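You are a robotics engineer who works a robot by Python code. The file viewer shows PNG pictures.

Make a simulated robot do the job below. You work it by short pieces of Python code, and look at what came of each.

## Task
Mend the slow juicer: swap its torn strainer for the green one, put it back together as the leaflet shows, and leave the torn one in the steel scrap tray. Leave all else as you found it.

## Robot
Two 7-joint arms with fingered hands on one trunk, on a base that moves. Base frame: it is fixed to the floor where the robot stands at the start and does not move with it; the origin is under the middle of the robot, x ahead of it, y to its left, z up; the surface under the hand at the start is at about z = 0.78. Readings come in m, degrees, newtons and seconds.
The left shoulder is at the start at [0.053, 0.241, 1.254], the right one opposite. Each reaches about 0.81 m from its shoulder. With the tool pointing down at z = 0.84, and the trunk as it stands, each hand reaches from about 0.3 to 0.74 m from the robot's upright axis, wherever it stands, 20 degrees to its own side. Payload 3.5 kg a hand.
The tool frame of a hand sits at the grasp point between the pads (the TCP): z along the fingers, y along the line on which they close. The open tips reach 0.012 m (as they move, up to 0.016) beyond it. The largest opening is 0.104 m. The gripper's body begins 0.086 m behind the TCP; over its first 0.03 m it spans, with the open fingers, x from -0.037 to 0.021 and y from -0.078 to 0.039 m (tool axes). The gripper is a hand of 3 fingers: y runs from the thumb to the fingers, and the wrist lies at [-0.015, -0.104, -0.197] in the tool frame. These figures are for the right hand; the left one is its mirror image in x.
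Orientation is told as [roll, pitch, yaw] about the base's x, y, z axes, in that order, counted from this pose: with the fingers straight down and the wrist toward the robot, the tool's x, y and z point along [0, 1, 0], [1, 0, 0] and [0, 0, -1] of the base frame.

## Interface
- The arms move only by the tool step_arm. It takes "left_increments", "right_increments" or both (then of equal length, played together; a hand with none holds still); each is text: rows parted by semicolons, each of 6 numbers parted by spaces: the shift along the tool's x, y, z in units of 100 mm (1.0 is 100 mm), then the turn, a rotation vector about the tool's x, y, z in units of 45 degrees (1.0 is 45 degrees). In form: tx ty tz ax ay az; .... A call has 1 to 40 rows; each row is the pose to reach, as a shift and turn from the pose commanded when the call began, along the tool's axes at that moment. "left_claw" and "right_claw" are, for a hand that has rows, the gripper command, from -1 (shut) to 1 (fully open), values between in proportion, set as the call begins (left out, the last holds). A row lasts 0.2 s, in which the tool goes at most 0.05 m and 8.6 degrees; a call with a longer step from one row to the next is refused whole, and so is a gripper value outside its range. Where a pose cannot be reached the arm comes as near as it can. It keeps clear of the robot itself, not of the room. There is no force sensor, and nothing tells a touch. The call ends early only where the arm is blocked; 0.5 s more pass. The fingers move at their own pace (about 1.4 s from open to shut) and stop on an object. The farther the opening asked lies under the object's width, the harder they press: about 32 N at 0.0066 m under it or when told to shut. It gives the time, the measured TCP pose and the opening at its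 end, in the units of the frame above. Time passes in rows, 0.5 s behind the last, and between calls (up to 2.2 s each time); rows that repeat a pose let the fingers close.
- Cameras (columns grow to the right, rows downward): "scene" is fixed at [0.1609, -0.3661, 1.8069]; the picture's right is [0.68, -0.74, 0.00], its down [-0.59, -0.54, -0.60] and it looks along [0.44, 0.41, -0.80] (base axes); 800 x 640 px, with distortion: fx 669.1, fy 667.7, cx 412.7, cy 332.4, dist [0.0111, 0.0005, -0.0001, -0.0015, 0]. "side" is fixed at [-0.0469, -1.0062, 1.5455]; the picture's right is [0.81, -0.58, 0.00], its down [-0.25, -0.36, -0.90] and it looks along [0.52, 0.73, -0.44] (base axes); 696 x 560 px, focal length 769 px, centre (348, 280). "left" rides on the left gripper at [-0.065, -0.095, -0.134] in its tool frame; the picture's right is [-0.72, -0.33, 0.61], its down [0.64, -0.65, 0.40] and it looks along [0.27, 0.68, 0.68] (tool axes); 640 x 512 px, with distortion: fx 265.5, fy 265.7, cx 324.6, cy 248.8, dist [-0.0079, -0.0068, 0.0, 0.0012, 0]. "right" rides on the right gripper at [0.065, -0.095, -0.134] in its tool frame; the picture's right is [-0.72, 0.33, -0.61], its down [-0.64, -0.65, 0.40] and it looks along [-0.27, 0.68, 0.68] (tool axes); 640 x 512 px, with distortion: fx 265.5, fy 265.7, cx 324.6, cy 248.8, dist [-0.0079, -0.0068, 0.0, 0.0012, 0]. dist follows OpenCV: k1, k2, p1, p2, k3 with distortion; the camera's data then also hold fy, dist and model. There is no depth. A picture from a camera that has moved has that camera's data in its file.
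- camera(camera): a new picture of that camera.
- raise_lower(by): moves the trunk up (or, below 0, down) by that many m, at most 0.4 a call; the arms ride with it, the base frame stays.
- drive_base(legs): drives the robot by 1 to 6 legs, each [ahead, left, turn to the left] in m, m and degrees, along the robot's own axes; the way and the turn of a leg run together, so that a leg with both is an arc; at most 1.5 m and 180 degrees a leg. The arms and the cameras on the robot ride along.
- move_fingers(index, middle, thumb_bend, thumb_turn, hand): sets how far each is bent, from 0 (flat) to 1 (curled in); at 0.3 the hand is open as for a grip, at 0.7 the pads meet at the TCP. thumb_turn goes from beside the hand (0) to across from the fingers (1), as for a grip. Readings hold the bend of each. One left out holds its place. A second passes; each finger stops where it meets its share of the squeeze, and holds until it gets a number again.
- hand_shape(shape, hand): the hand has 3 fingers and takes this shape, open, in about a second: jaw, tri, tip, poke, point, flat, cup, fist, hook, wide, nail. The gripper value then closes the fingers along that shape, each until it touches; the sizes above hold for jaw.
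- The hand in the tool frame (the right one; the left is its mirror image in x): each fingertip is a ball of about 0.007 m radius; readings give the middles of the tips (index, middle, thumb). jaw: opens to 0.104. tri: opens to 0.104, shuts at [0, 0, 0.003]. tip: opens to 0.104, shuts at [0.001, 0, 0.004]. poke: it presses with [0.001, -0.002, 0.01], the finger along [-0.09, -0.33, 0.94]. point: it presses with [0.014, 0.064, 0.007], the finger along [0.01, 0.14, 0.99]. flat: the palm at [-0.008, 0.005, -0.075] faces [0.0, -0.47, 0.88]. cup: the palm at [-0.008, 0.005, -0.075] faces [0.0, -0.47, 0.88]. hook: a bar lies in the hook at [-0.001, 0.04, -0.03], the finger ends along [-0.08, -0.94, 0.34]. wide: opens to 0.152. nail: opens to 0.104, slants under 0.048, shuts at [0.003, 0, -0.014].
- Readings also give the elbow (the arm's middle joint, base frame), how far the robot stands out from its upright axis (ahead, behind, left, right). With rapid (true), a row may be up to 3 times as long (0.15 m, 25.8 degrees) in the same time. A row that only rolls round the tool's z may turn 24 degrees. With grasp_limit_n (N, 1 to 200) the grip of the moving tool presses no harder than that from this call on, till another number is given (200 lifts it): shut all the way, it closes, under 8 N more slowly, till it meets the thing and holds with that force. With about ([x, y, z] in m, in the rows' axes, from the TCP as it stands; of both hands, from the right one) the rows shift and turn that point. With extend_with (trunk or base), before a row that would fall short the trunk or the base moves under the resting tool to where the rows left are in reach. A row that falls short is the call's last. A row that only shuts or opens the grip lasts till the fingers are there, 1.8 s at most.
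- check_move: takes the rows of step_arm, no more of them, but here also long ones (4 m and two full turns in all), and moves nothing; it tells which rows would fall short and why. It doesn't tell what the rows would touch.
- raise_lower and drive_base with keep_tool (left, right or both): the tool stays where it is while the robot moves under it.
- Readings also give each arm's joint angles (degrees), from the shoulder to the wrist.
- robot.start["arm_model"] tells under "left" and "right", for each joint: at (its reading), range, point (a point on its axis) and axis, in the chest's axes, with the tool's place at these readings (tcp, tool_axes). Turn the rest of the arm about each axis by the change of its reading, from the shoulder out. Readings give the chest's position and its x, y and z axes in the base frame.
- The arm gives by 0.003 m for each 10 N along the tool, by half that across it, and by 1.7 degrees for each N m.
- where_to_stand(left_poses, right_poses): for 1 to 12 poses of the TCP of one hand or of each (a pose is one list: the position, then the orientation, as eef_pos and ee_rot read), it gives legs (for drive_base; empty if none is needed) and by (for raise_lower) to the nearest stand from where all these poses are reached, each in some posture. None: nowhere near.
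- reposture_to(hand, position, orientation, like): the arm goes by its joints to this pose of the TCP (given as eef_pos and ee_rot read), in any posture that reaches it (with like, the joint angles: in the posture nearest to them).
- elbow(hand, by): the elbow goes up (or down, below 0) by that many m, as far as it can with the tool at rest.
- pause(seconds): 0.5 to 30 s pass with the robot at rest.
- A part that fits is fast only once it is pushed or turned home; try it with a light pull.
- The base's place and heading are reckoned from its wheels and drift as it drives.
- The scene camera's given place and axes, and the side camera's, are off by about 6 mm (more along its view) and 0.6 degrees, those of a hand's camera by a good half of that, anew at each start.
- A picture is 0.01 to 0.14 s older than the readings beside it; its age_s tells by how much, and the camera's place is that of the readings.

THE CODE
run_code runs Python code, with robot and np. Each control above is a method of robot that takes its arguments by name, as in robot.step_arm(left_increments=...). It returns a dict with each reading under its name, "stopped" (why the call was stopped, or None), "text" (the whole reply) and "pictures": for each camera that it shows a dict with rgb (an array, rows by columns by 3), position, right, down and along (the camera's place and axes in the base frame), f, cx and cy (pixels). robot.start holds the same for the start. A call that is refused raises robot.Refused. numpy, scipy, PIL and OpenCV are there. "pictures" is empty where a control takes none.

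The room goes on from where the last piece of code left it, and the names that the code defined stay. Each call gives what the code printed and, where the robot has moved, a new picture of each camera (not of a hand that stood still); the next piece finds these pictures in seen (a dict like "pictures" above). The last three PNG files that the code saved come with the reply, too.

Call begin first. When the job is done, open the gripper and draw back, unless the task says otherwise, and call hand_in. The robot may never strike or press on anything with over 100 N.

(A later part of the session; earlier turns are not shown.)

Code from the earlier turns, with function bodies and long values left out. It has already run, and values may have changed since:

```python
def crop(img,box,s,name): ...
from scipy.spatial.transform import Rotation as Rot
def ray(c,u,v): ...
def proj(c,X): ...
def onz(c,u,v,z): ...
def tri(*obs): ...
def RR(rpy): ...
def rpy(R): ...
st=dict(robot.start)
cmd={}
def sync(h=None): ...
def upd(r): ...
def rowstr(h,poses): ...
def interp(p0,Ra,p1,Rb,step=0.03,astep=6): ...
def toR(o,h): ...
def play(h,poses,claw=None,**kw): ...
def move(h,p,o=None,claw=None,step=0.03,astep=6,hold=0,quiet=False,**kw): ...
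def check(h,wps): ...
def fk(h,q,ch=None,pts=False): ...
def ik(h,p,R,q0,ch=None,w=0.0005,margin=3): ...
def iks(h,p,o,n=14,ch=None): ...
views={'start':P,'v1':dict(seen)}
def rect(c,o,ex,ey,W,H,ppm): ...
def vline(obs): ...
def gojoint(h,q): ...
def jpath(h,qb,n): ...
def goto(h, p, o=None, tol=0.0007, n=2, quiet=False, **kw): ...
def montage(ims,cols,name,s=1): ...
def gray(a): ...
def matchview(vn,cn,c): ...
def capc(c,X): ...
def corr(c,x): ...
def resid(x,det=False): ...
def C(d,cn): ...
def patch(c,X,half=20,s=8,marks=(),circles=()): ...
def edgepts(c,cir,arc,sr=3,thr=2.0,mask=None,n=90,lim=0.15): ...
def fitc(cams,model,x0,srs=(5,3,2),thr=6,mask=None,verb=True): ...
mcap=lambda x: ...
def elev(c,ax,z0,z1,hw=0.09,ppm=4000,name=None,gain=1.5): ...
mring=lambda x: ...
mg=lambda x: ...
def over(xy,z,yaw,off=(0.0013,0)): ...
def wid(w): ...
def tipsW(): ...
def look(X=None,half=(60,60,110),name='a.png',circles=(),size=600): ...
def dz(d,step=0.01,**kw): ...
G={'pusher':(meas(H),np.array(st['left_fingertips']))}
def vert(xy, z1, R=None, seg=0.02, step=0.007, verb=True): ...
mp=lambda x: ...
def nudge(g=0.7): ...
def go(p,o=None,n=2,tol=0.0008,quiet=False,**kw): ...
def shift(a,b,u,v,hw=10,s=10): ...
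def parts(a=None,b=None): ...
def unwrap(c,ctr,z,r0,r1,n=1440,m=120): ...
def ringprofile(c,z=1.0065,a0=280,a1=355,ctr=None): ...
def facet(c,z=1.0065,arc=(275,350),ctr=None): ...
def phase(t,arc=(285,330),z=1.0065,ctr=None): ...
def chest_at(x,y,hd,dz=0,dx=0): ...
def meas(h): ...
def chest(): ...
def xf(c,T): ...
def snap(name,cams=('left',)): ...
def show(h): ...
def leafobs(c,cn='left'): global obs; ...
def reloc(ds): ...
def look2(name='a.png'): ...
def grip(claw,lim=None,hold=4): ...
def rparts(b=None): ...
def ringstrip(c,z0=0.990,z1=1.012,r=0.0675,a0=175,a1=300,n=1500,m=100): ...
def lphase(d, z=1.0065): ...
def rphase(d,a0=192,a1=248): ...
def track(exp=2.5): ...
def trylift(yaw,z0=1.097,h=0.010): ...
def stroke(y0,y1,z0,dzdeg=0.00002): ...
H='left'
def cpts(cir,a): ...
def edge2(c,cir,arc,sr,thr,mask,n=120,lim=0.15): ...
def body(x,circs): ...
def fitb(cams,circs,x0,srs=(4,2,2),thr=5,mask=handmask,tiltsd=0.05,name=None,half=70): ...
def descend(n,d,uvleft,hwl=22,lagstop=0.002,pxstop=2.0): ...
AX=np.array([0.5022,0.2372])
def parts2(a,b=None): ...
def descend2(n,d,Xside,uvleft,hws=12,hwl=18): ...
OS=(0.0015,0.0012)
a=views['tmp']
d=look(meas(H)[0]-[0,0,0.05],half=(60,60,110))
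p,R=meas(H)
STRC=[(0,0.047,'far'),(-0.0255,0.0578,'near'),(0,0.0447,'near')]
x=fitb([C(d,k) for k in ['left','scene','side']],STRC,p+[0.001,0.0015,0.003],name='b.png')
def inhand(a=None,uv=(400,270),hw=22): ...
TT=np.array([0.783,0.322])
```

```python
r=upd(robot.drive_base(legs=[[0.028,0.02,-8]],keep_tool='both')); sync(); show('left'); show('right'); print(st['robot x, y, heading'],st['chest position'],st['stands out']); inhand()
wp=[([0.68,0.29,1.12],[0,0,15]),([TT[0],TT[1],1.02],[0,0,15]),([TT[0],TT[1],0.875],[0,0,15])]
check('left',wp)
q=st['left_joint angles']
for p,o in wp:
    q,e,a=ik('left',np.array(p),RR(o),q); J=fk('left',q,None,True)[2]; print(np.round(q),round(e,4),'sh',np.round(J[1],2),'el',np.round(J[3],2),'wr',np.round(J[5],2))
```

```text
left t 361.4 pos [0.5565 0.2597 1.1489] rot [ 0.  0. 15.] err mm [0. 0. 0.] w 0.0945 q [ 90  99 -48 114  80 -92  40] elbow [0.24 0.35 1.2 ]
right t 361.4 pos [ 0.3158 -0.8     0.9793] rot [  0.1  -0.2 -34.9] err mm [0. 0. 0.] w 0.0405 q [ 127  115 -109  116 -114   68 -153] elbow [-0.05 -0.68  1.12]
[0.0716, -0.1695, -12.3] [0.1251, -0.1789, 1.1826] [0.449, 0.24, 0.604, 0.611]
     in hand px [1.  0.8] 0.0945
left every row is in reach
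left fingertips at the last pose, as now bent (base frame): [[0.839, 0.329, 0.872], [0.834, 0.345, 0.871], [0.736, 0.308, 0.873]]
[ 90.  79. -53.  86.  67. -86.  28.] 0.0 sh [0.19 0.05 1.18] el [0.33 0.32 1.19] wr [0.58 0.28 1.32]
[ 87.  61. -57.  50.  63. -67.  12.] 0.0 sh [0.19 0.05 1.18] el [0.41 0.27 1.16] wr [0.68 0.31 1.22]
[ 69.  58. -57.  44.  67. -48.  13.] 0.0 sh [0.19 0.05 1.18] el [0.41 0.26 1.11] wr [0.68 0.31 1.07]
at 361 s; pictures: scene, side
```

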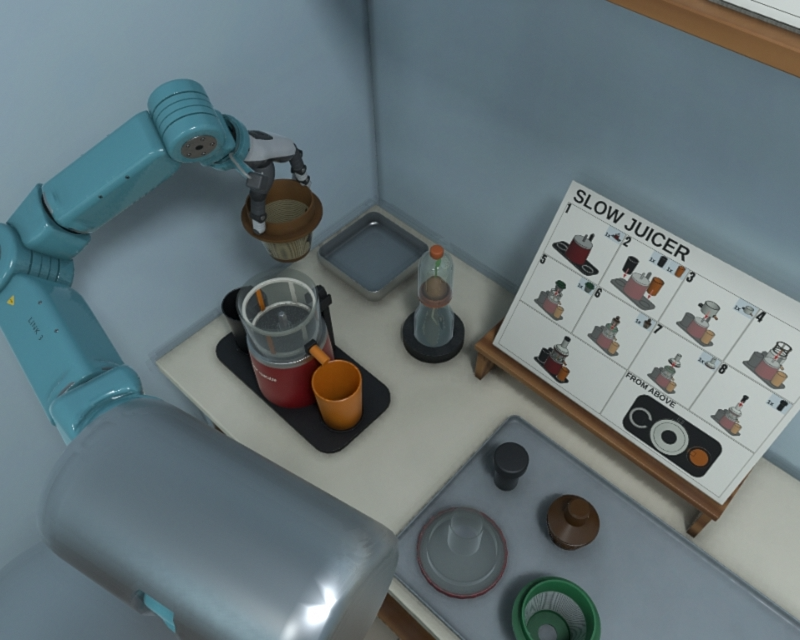

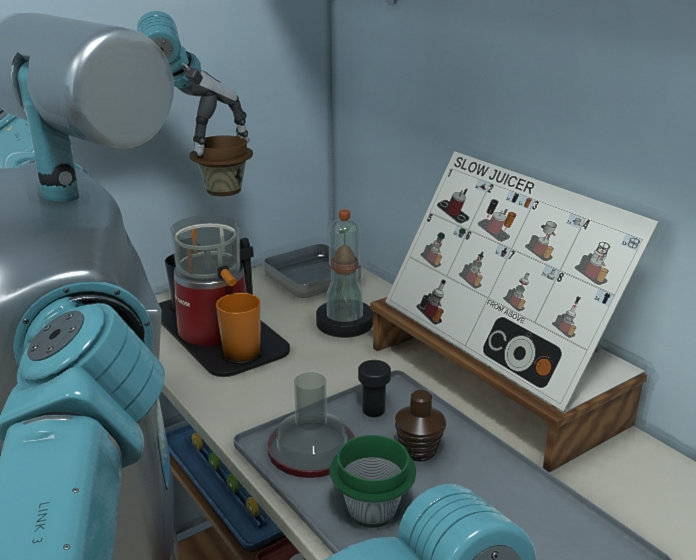

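```python
r=upd(robot.elbow(hand='left',by=0.06)); sync('left'); show('left')
go([0.68,0.29,1.13],[0,0,15],n=0,step=0.02)
go([TT[0],TT[1],1.04],[0,0,15],n=0,step=0.02)
go([TT[0],TT[1],0.96],[0,0,15],n=1,step=0.02); inhand()
look(meas(H)[0]-[0.08,0.03,0.0],half=(130,130,200));
```

```text
left t 362.8 pos [0.5576 0.2595 1.1489] rot [ 0.1  0.  15. ] err mm [0. 0. 0.] w 0.0945 q [ 56 110 -25 114  89 -77  41] elbow [0.21 0.34 1.26]
left t 364.7 pos [0.6787 0.2916 1.1313] rot [ 0.   0.1 15. ] err mm [-1.3  1.6  1.3] w 0.0941 q [ -2 111  17  85  92 -65  31] elbow [0.3  0.32 1.29]
left t 366.9 pos [0.7811 0.3232 1.0402] rot [ 0.  0. 15.] err mm [-1.9  1.2  0.2] w 0.0941 q [-47 123  33  51 114 -46  12] elbow [0.4  0.26 1.26]
left t 368.7 pos [0.7808 0.3218 0.9597] rot [-0.1  0.  15. ] err mm [-2.2 -0.2 -0.3] w 0.0951 q [-57 122  33  52 115 -36  15] elbow [0.41 0.25 1.23]
     in hand px [0.4 0.6] 0.0951
at 369 s; pictures: scene, left, side, a.png
```

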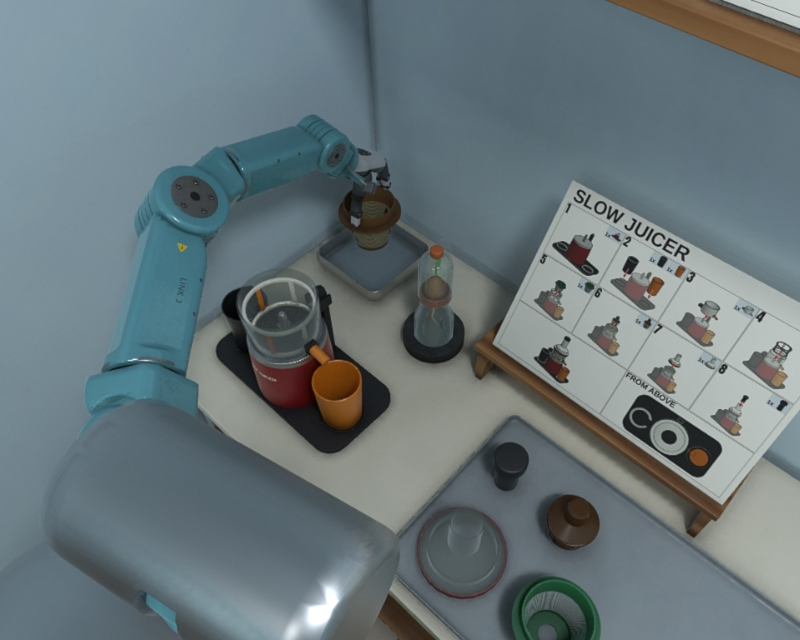

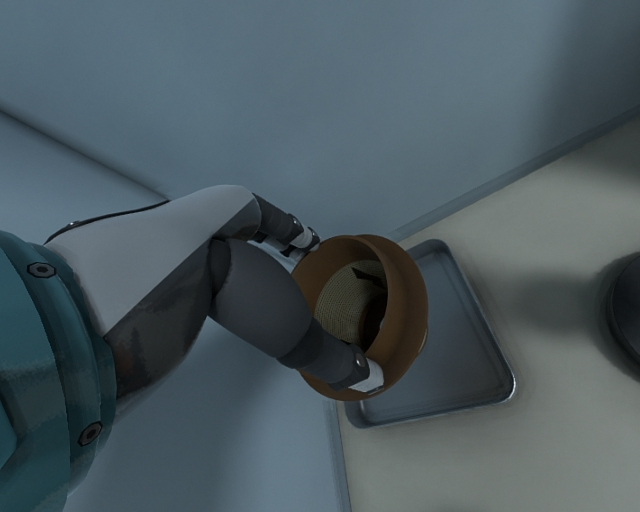

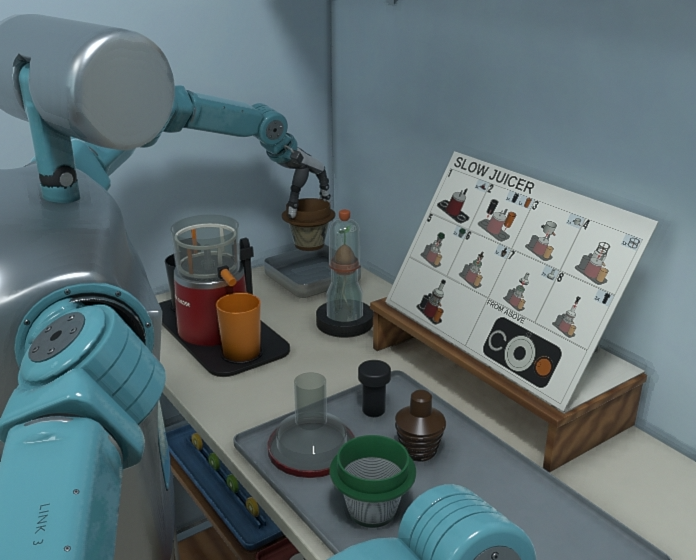

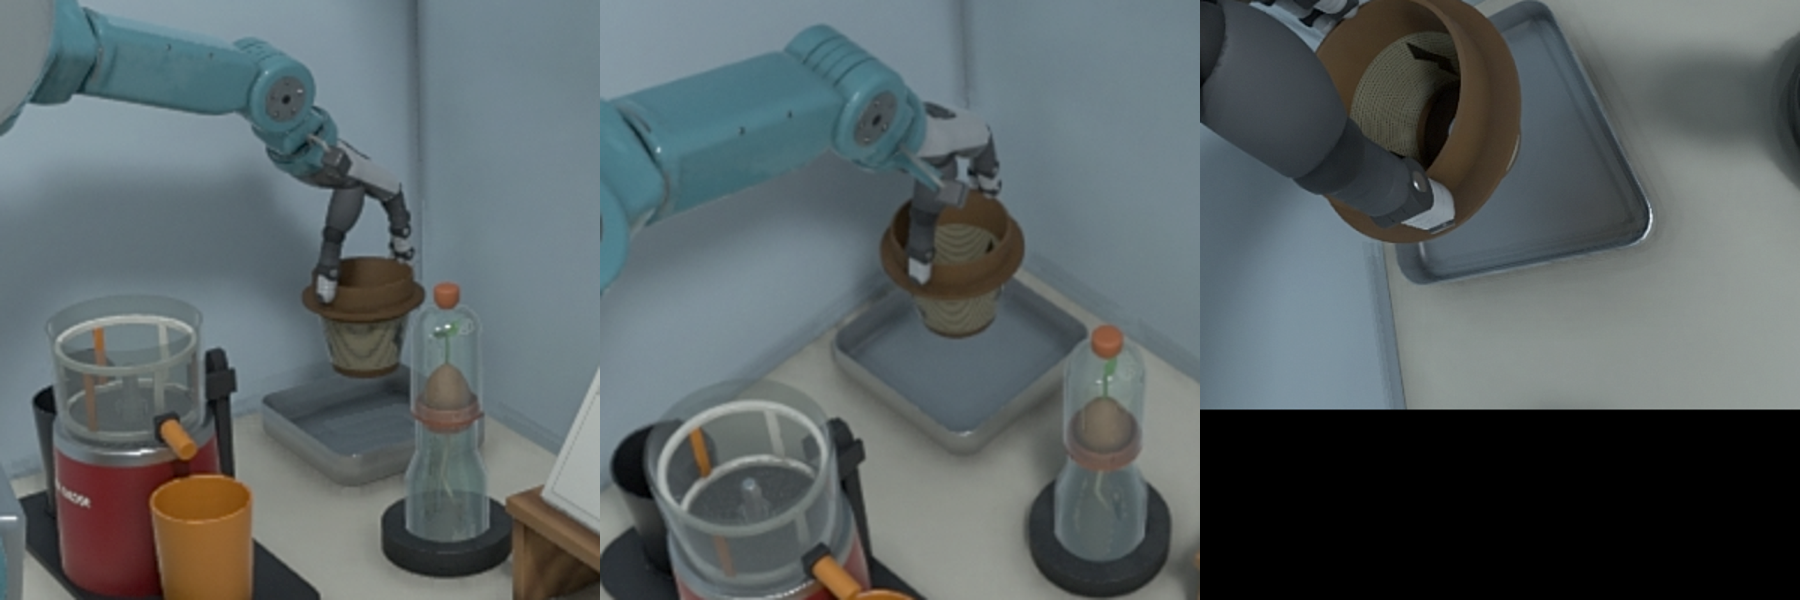

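```python
TT=np.array([0.789,0.327])
check('left',[([TT[0],TT[1],0.92],[0,0,15]),([TT[0],TT[1],0.872],[0,0,15])])
go([TT[0],TT[1],0.92],[0,0,15],n=0,step=0.01)
go([TT[0],TT[1],0.886],[0,0,15],n=1,step=0.008); inhand()
print(descend2(9,0.0018,meas(H)[0]-[0,0,0.04],(372,275),hws=12,hwl=16)); show('left')
look(meas(H)[0]-[0.0,0.0,0.04],half=(70,70,150));
```

```text
left left hand would fall short: row 2 (row 2: joint 1, 5 at its end (1 is at the shoulder); short by 0.023 m and 0.0 degrees; another posture of the arm reaches the last pose; with extend_with the robot looks for a place from which the rows are in reach)
left fingertips at the last pose, as now bent (base frame): [[0.844, 0.333, 0.867], [0.839, 0.349, 0.866], [0.74, 0.311, 0.868]]
left t 370.2 pos [0.7898 0.3257 0.9195] rot [ 0.   0.  14.9] err mm [ 0.8 -1.3 -0.5] w 0.0951 q [-68 125  36  44 123 -31   8] elbow [0.43 0.25 1.2 ]
left t 371.9 pos [0.7896 0.3251 0.8956] rot [ 0.   0.  14.9] err mm [ 0.6 -1.9  9.6] w 0.0951 q [-67 133  11  42 162 -24  -9] elbow [0.45 0.22 1.21]
     in hand px [0.9 1. ] 0.0951
cmd down 1.8 [0.7889 0.3264 0.8938] [-0.  -0.1 15. ] lag 0.0 side mm [-1.5  1.5] in-hand px [0.6 1.4]
cmd down 3.6 [0.7883 0.3247 0.8924] [ 0.  0. 15.] lag 0.4 side mm [-0.8  4.1] in-hand px [1.8 1.8]
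True
left t 373.8 pos [0.7883 0.3247 0.8924] rot [ 0.  0. 15.] err mm [-0.7 -2.3 10. ] w 0.0944 q [-68 133  11  42 162 -23  -9] elbow [0.45 0.22 1.2 ]
at 374 s; pictures: scene, left, side, a.png
```

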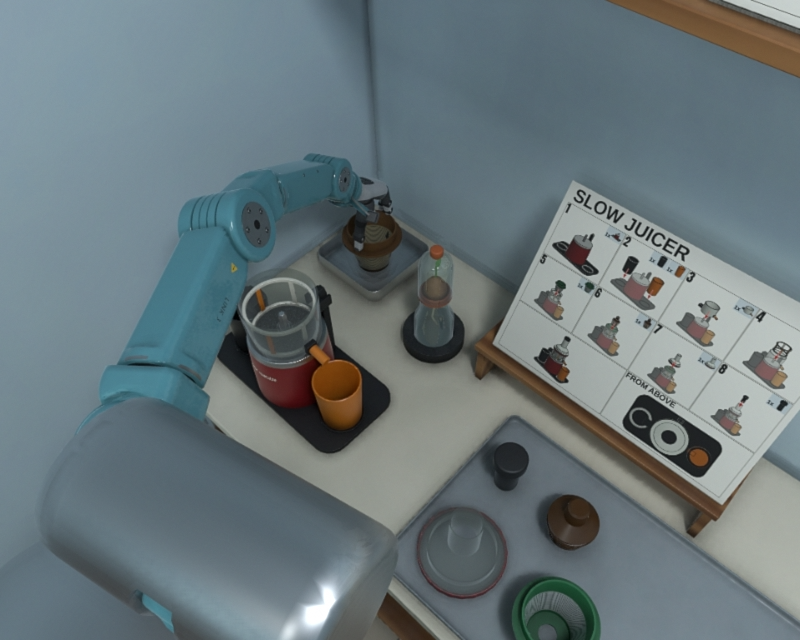

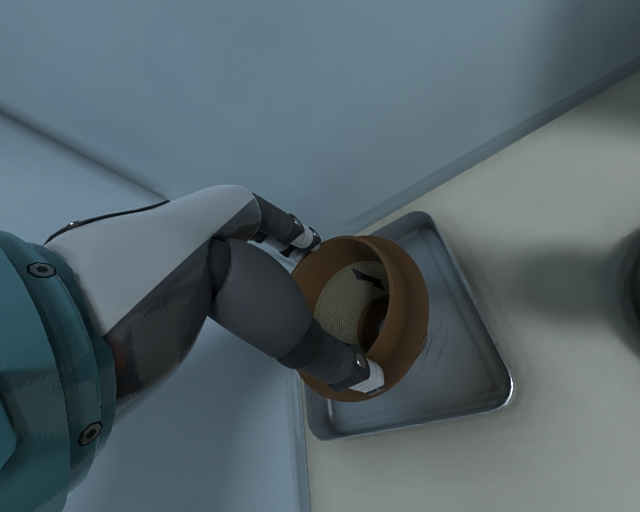

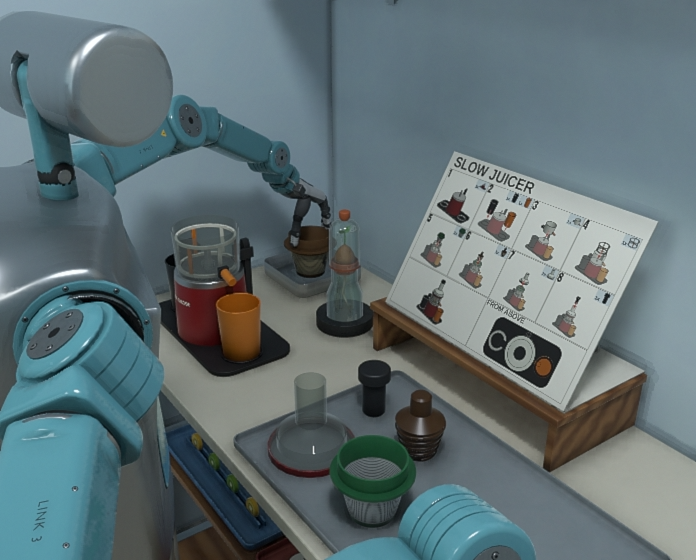

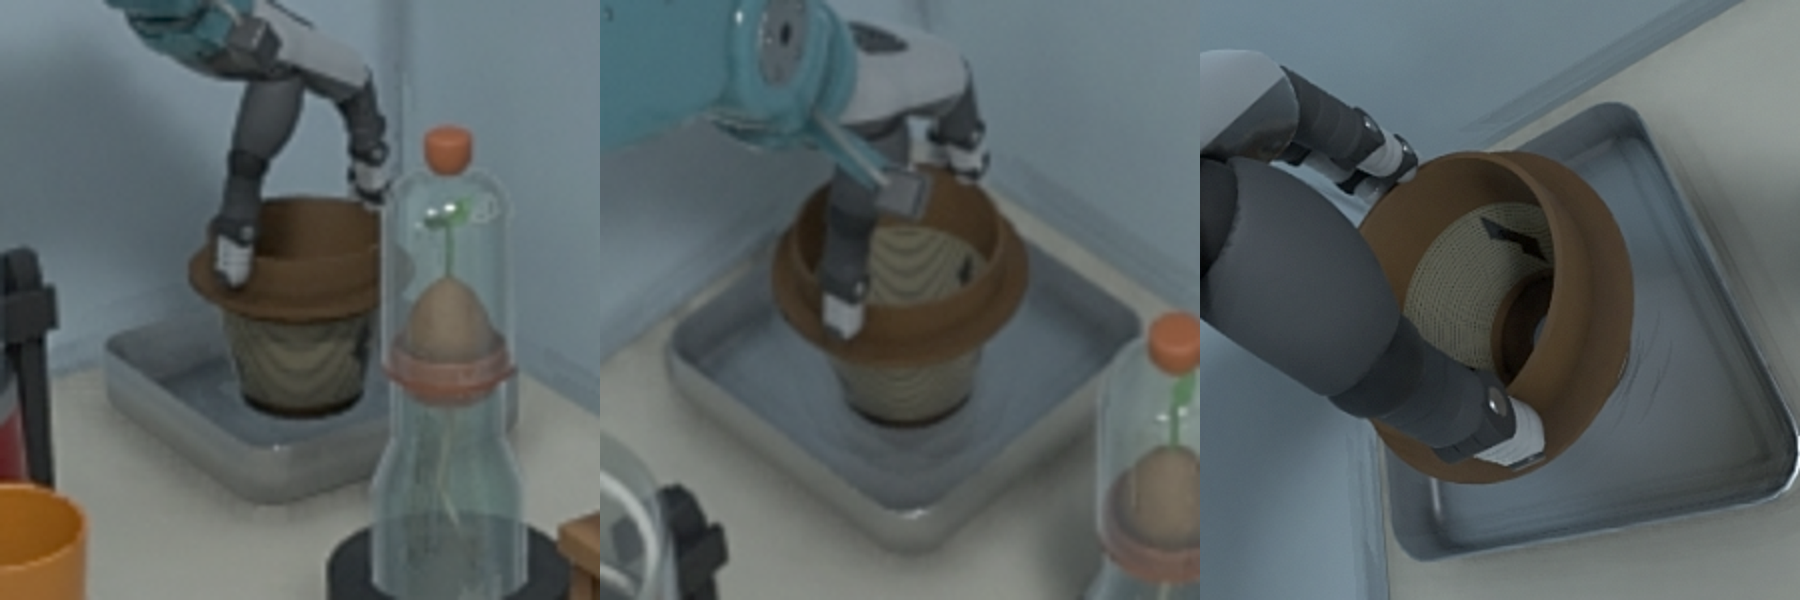

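```python
a=snap('tmp',('left','side')); c=C(a,'side'); Xs=meas(H)[0]-[0,0,0.04]; u,v=proj(c,Xs)[0]; k=(proj(c,Xs-[0,0,0.001])[0]-[u,v])[1]; prev=0
for by in [-0.006,-0.004,-0.003,-0.003]:
    r=upd(robot.raise_lower(by=by)); sync(); b=snap('tmp',('left','side'))
    s1=shift(a['side']['rgb'],b['side']['rgb'],u,v,10,16)/k; s2=shift(a['left']['rgb'],b['left']['rgb'],372,275,16)
    print(by,meas(H)[0],np.round(rpy(meas(H)[1]),1),st['chest position'],'side mm',np.round(s1,1),'in hand',np.round(s2,1),st['left_width'])
    if r['stopped'] or s1[1]-prev<-by*300 or meas(H)[0][2]<0.880: break
    prev=s1[1]
look(meas(H)[0]-[0.0,0.0,0.04],half=(70,70,150));
```

```text
-0.006 [0.7891 0.3246 0.8864] [ 0.1  0.  15. ] [0.1296, -0.1792, 1.1757] side mm [-1.9  6.4] in hand [-0.   0.1] 0.0944
-0.004 [0.7882 0.3243 0.8826] [-0.1  0.1 14.9] [0.1284, -0.1794, 1.1737] side mm [-1.6 10.6] in hand [-0.  0.] 0.0944
-0.003 [0.7874 0.3241 0.8802] [-0.1 -0.  14.9] [0.1303, -0.1801, 1.1695] side mm [ 0.3 12.9] in hand [-0.  0.] 0.0944
-0.003 [0.7883 0.325  0.8778] [ 0.  -0.1 14.9] [0.1307, -0.1797, 1.1663] side mm [ 0.2 15.1] in hand [-0.1  0.1] 0.0942
at 377 s; pictures: scene, right, left, side, a.png
```

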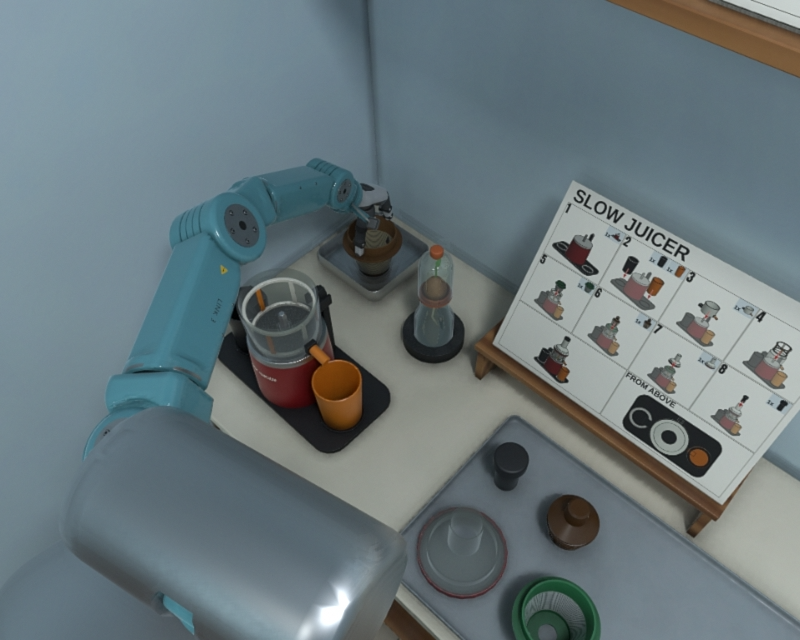

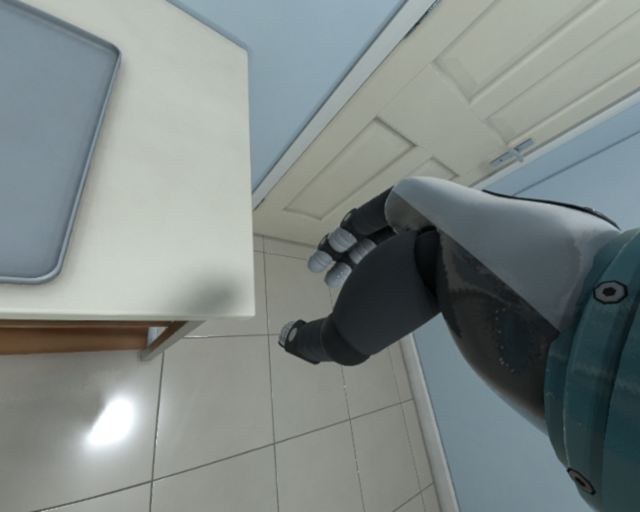

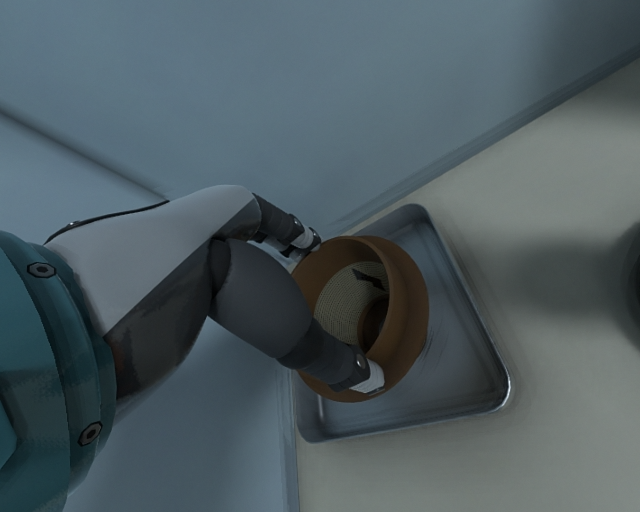

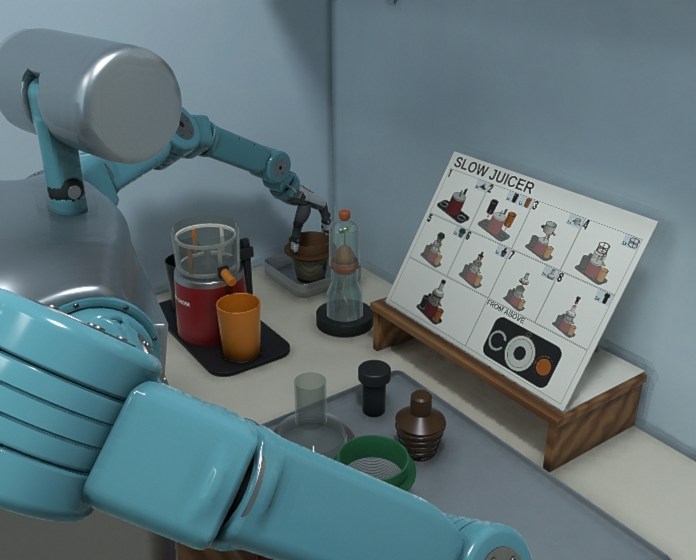

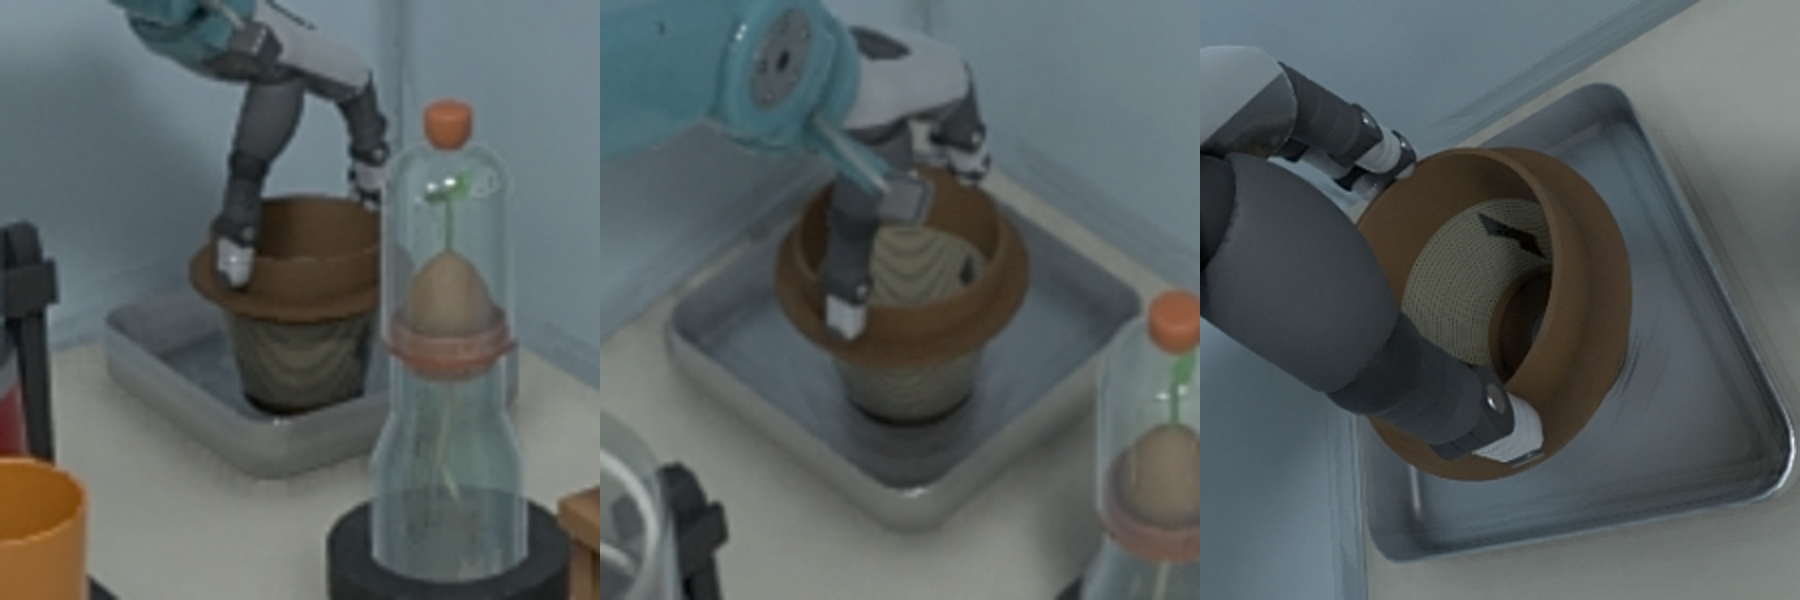

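```python
prev=s1[1]
for by in [-0.002,-0.002]:
    r=upd(robot.raise_lower(by=by)); sync(); b=snap('tmp',('left','side'))
    s1=shift(a['side']['rgb'],b['side']['rgb'],u,v,10,16)/k; s2=shift(a['left']['rgb'],b['left']['rgb'],372,275,16)
    print(by,meas(H)[0],np.round(rpy(meas(H)[1]),1),'side mm',np.round(s1,1),'in hand',np.round(s2,1),st['left_width'])
    if r['stopped'] or s1[1]-prev<-by*400: break
    prev=s1[1]
show('left'); show('right')
```

```text
-0.002 [0.7888 0.3246 0.8775] [ 0.  -0.3 14.9] side mm [-0.3 15.6] in hand [-0.1  0.9] 0.0941
left t 377.9 pos [0.7888 0.3246 0.8775] rot [ 0.  -0.3 14.9] err mm [0. 0. 0.] w 0.0941 q [-66 127  25  46 135 -25   5] elbow [0.44 0.24 1.18]
right t 377.9 pos [ 0.3141 -0.7993  0.9619] rot [ -0.   -0.4 -34.8] err mm [0. 0. 0.] w 0.0405 q [  29  127  -54  117 -100   19 -133] elbow [ 0.01 -0.66  1.32]
at 378 s; pictures: scene, side
```

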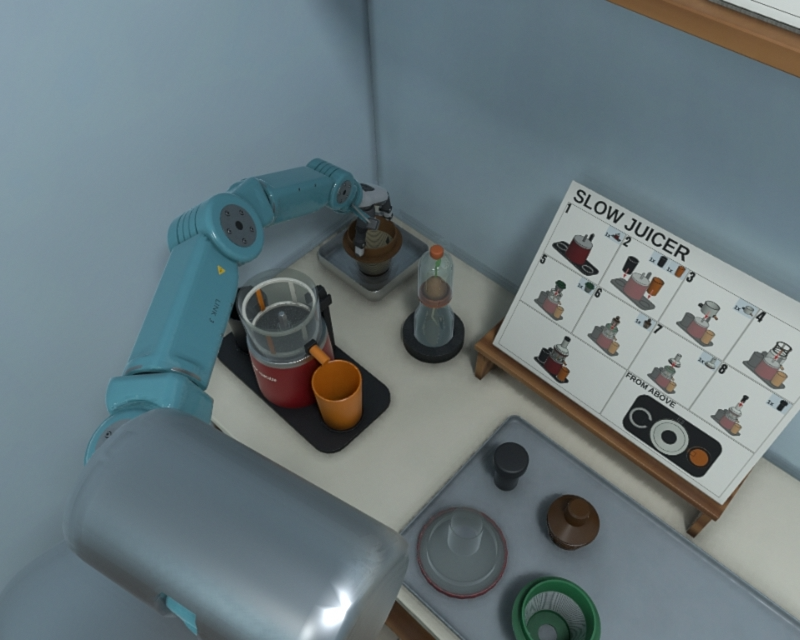

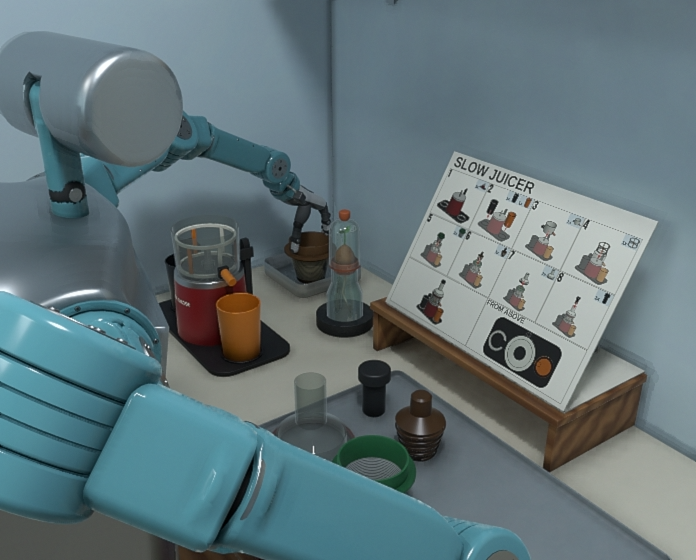

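```python
grip(1,hold=3)
p=cmd[H][0]
go(p+[0,0,0.04],n=0,step=0.01)
go(p+[-0.01,0,0.13],n=0,step=0.02)
views['tray_done']=look(p-[0,0,0.04],half=(70,70,150))
go([0.66,0.27,1.14],[0,0,10],n=0,step=0.03)
go([0.55,0.15,1.17],[0,0,0],n=0,step=0.03)
```

```text
left w 0.0968 [[-0.0066, 0.0547, 0.0035], [0.0108, 0.0536, 0.0056], [-0.0003, -0.0578, 0.0022]] [0.7882 0.3246 0.8746] [-0.1 -0.  14.9]
left t 381.1 pos [0.787  0.3244 0.914 ] rot [-0.1 -0.  14.9] err mm [-1.8 -0.2 -3.5] w 0.0947 q [-58 127  21  50 132 -28   8] elbow [0.43 0.24 1.21]
left t 382.7 pos [0.7787 0.3252 1.003 ] rot [-0.1 -0.  14.9] err mm [-0.1  0.6 -4.5] w 0.0971 q [-41 126  16  55 126 -38  10] elbow [0.4  0.25 1.25]
left t 385.7 pos [0.658  0.2679 1.1344] rot [ 0.3  0.1 10.2] err mm [-2.  -2.1 -5.6] w 0.0971 q [ 10 130 -10  92 117 -47  23] elbow [0.27 0.27 1.35]
left t 387.5 pos [0.5539 0.1504 1.1659] rot [ 0.2 -0.2  0.2] err mm [ 3.9  0.4 -4.1] w 0.0971 q [ 33 131  -7 120 112 -57  37] elbow [0.2  0.29 1.35]
at 388 s; pictures: scene, left, side, a.png
```

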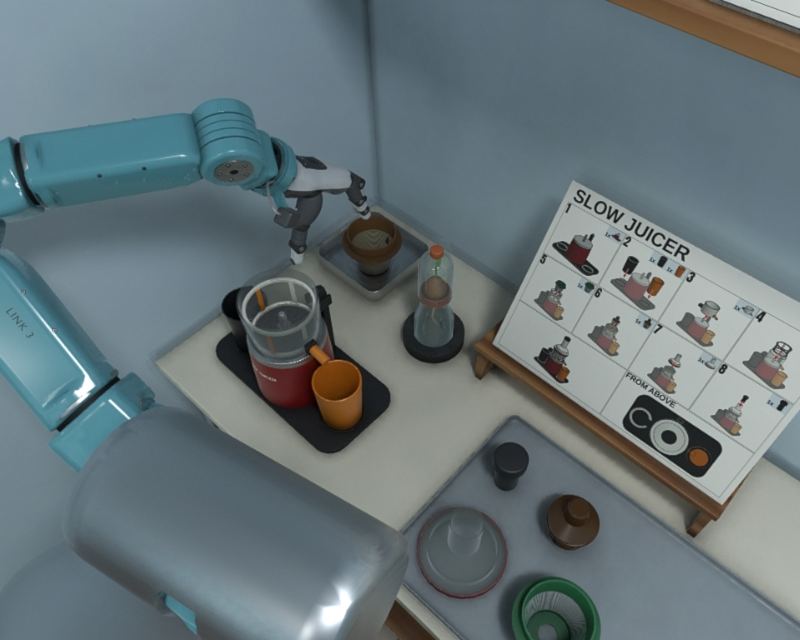

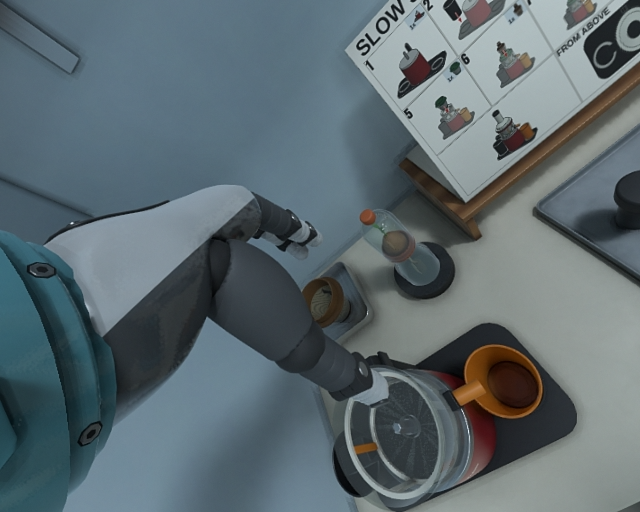

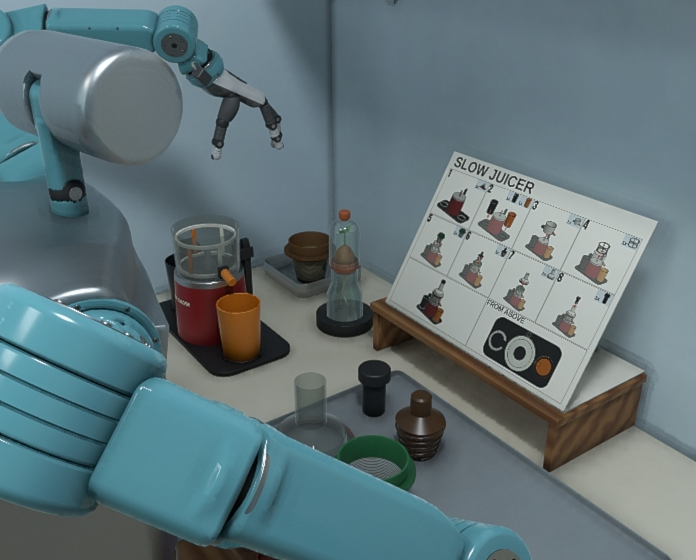

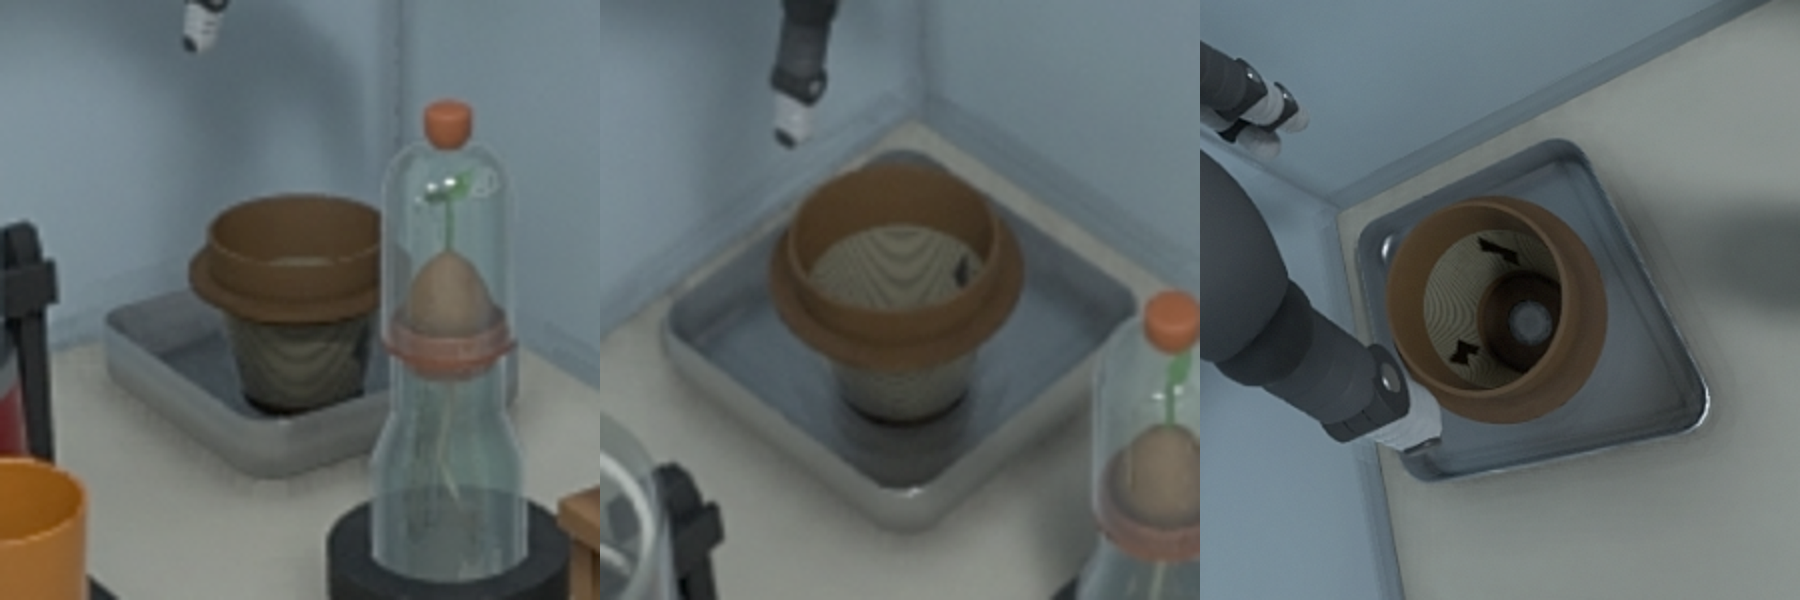

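```python
r=upd(robot.raise_lower(by=0.095)); sync(); show('left'); show('right')
x0,y0,hd=st['robot x, y, heading']; dd=Rot.from_euler('z',-(hd+4),degrees=True).as_matrix()@np.array([0.04-x0,-0.188-y0,0])
r=upd(robot.drive_base(legs=[[float(dd[0]),float(dd[1]),-4-hd]])); sync(); print(st['robot x, y, heading'],st['chest position']); show('left'); show('right')
qa=np.array(st['left_joint angles']); tg=np.array([0.52,0.05,1.24])
qb,e,a_=ik('left',tg,RR([0,0,-5]),[105,62,-78,118,78,-85,50]); print(np.round(qb))
for s_ in np.linspace(0,1,7):
    p,R,J=fk('left',qa+(qb-qa)*s_,pts=True); print('   ',np.round(p,2),'z',np.round(R[:,2],1),'elbow',np.round(J[3],2),'wrist',np.round(J[5],2))
```

```text
left t 391.3 pos [0.5512 0.1501 1.2616] rot [ 0.1 -0.1  0.2] err mm [0. 0. 0.] w 0.0971 q [ 21 118   7 117 101 -69  42] elbow [0.22 0.32 1.4 ]
right t 391.3 pos [ 0.3169 -0.8015  1.0566] rot [ -0.1  -0.4 -34.9] err mm [0. 0. 0.] w 0.0405 q [  23  122  -48  114 -101   24 -132] elbow [-0.01 -0.67  1.4 ]
[0.04, -0.1902, -4.1] [0.075, -0.1888, 1.2601]
left t 392.8 pos [0.4705 0.1928 1.2628] rot [-0.2 -0.1  8. ] err mm [0. 0. 0.] w 0.0971 q [ 21 118   7 116 101 -69  42] elbow [0.12 0.32 1.4 ]
right t 392.8 pos [ 0.3693 -0.7805  1.0564] rot [  0.   -0.5 -26.9] err mm [0. 0. 0.] w 0.0405 q [  23  122  -48  113 -100   24 -133] elbow [ 0.03 -0.7   1.4 ]
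[112.  62. -74. 116.  82. -92.  52.]
    [0.47 0.19 1.26] z [-0.  0. -1.] elbow [0.12 0.31 1.4 ] wrist [0.37 0.19 1.46]
    [0.46 0.22 1.24] z [ 0.  -0.1 -1. ] elbow [0.11 0.34 1.35] wrist [0.36 0.24 1.44]
    [0.47 0.21 1.22] z [ 0.  -0.2 -1. ] elbow [0.12 0.35 1.3 ] wrist [0.36 0.25 1.41]
    [0.48 0.18 1.2 ] z [-0.  -0.3 -1. ] elbow [0.16 0.35 1.27] wrist [0.38 0.23 1.4 ]
    [0.5  0.13 1.2 ] z [-0.1 -0.3 -1. ] elbow [0.21 0.34 1.26] wrist [0.4  0.19 1.4 ]
    [0.51 0.09 1.22] z [-0.1 -0.2 -1. ] elbow [0.25 0.32 1.28] wrist [0.42 0.14 1.41]
    [0.52 0.05 1.24] z [-0. -0. -1.] elbow [0.29 0.29 1.32] wrist [0.42 0.07 1.44]
at 393 s; pictures: scene, right, left, side
```

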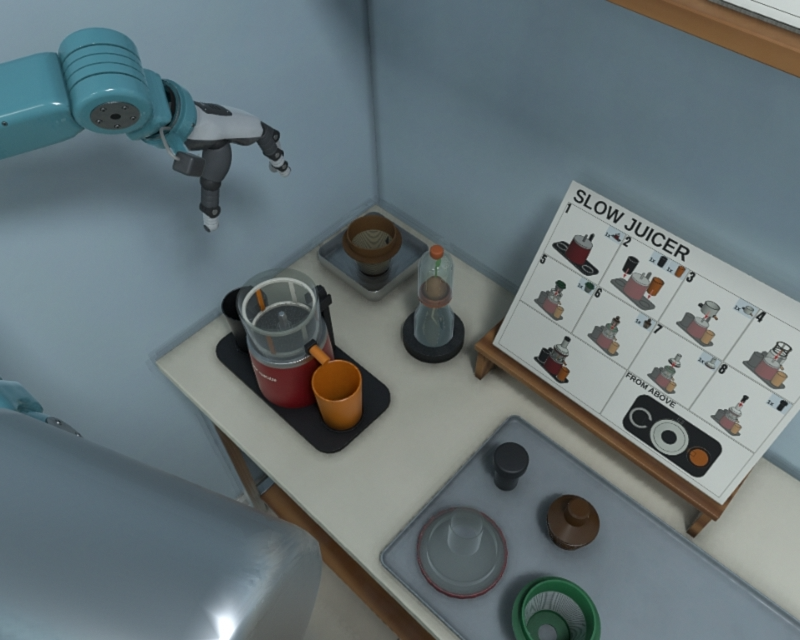

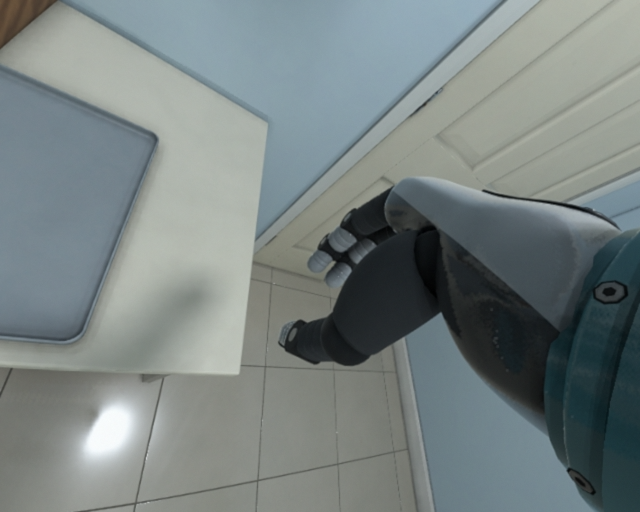

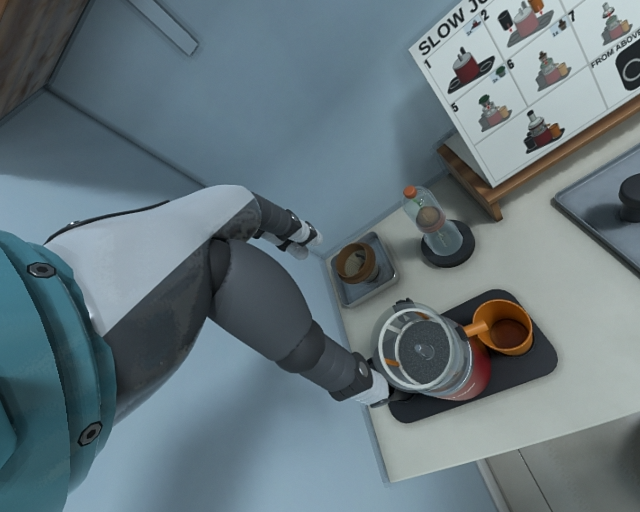

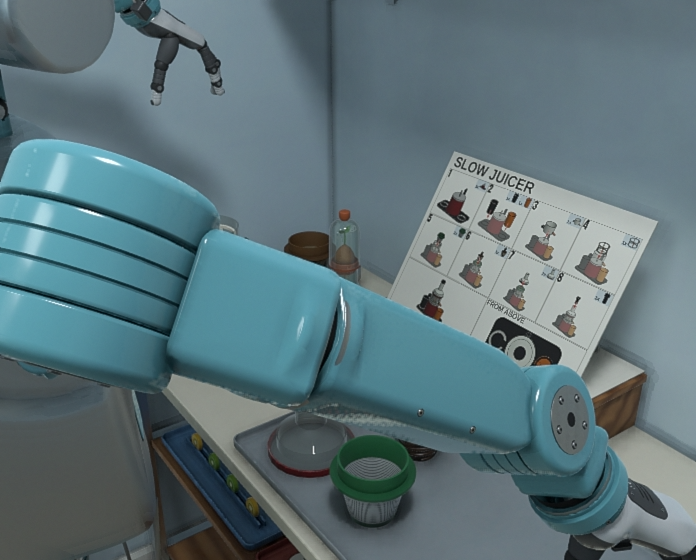

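```python
try:
    r=upd(robot.reposture_to(hand='left',position=[0.52,0.05,1.24],orientation=[0,0,-5],like=[float(x) for x in qb])); sync('left'); show('left')
except robot.Refused as e: print(e)
move('right',[0.36,-0.80,0.97],[0,0,-35],step=0.03)
r=upd(robot.elbow(hand='right',by=-0.2)); sync('right'); show('right')
ds=[]
for p,o in [([0.5,0.03,1.2],[0,0,-10]),([0.47,0.1,1.22],[0,0,-5]),([0.5,0.19,1.2],[0,0,-35])]:
    go(p,o,n=0,step=0.04,hold=2); ds.append(snap('tmp'))
reloc(ds)
```

```text
left t 398.1 pos [0.5204 0.0513 1.2403] rot [-0.1 -0.2 -4.8] err mm [0. 0. 0.] w 0.0971 q [107  61 -68 117  79 -94  52] elbow [0.29 0.29 1.31]
right t 399.3 pos [ 0.361  -0.7973  0.9699] rot [ -0.3   0.1 -34.7] err mm [ 1.   2.7 -0.1] w 0.0405 q [  26  108  -58  109 -130   29 -107] elbow [ 0.04 -0.72  1.34]
right t 402.6 pos [ 0.361  -0.7972  0.9702] rot [ -0.3   0.  -34.7] err mm [0. 0. 0.] w 0.0405 q [ 147  120 -138  110 -131   66 -148] elbow [-0.01 -0.7   1.15]
left t 403.6 pos [0.5005 0.0294 1.2015] rot [ 0.3  0.  -9.8] err mm [ 0.5 -0.6  1.5] w 0.0971 q [103  63 -70 125  78 -89  54] elbow [0.29 0.3  1.29]
left t 405.1 pos [0.4687 0.1016 1.2235] rot [ 0.2  0.  -5.1] err mm [-1.3  1.6  3.5] w 0.0971 q [105  76 -65 127  84 -92  48] elbow [0.23 0.33 1.29]
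left t 406.9 pos [0.4968 0.1888 1.1993] rot [ -0.1   0.3 -34.9] err mm [-3.2 -1.2 -0.7] w 0.0971 q [ 96  85 -65 105 103 -79  -9] elbow [0.18 0.35 1.28]
reloc mm,mm,deg [1.4818 0.4878] -0.28784089421669773 n [52, 46, 53] rms 0.33333543705588686
at 407 s; pictures: scene, right, left, side
```

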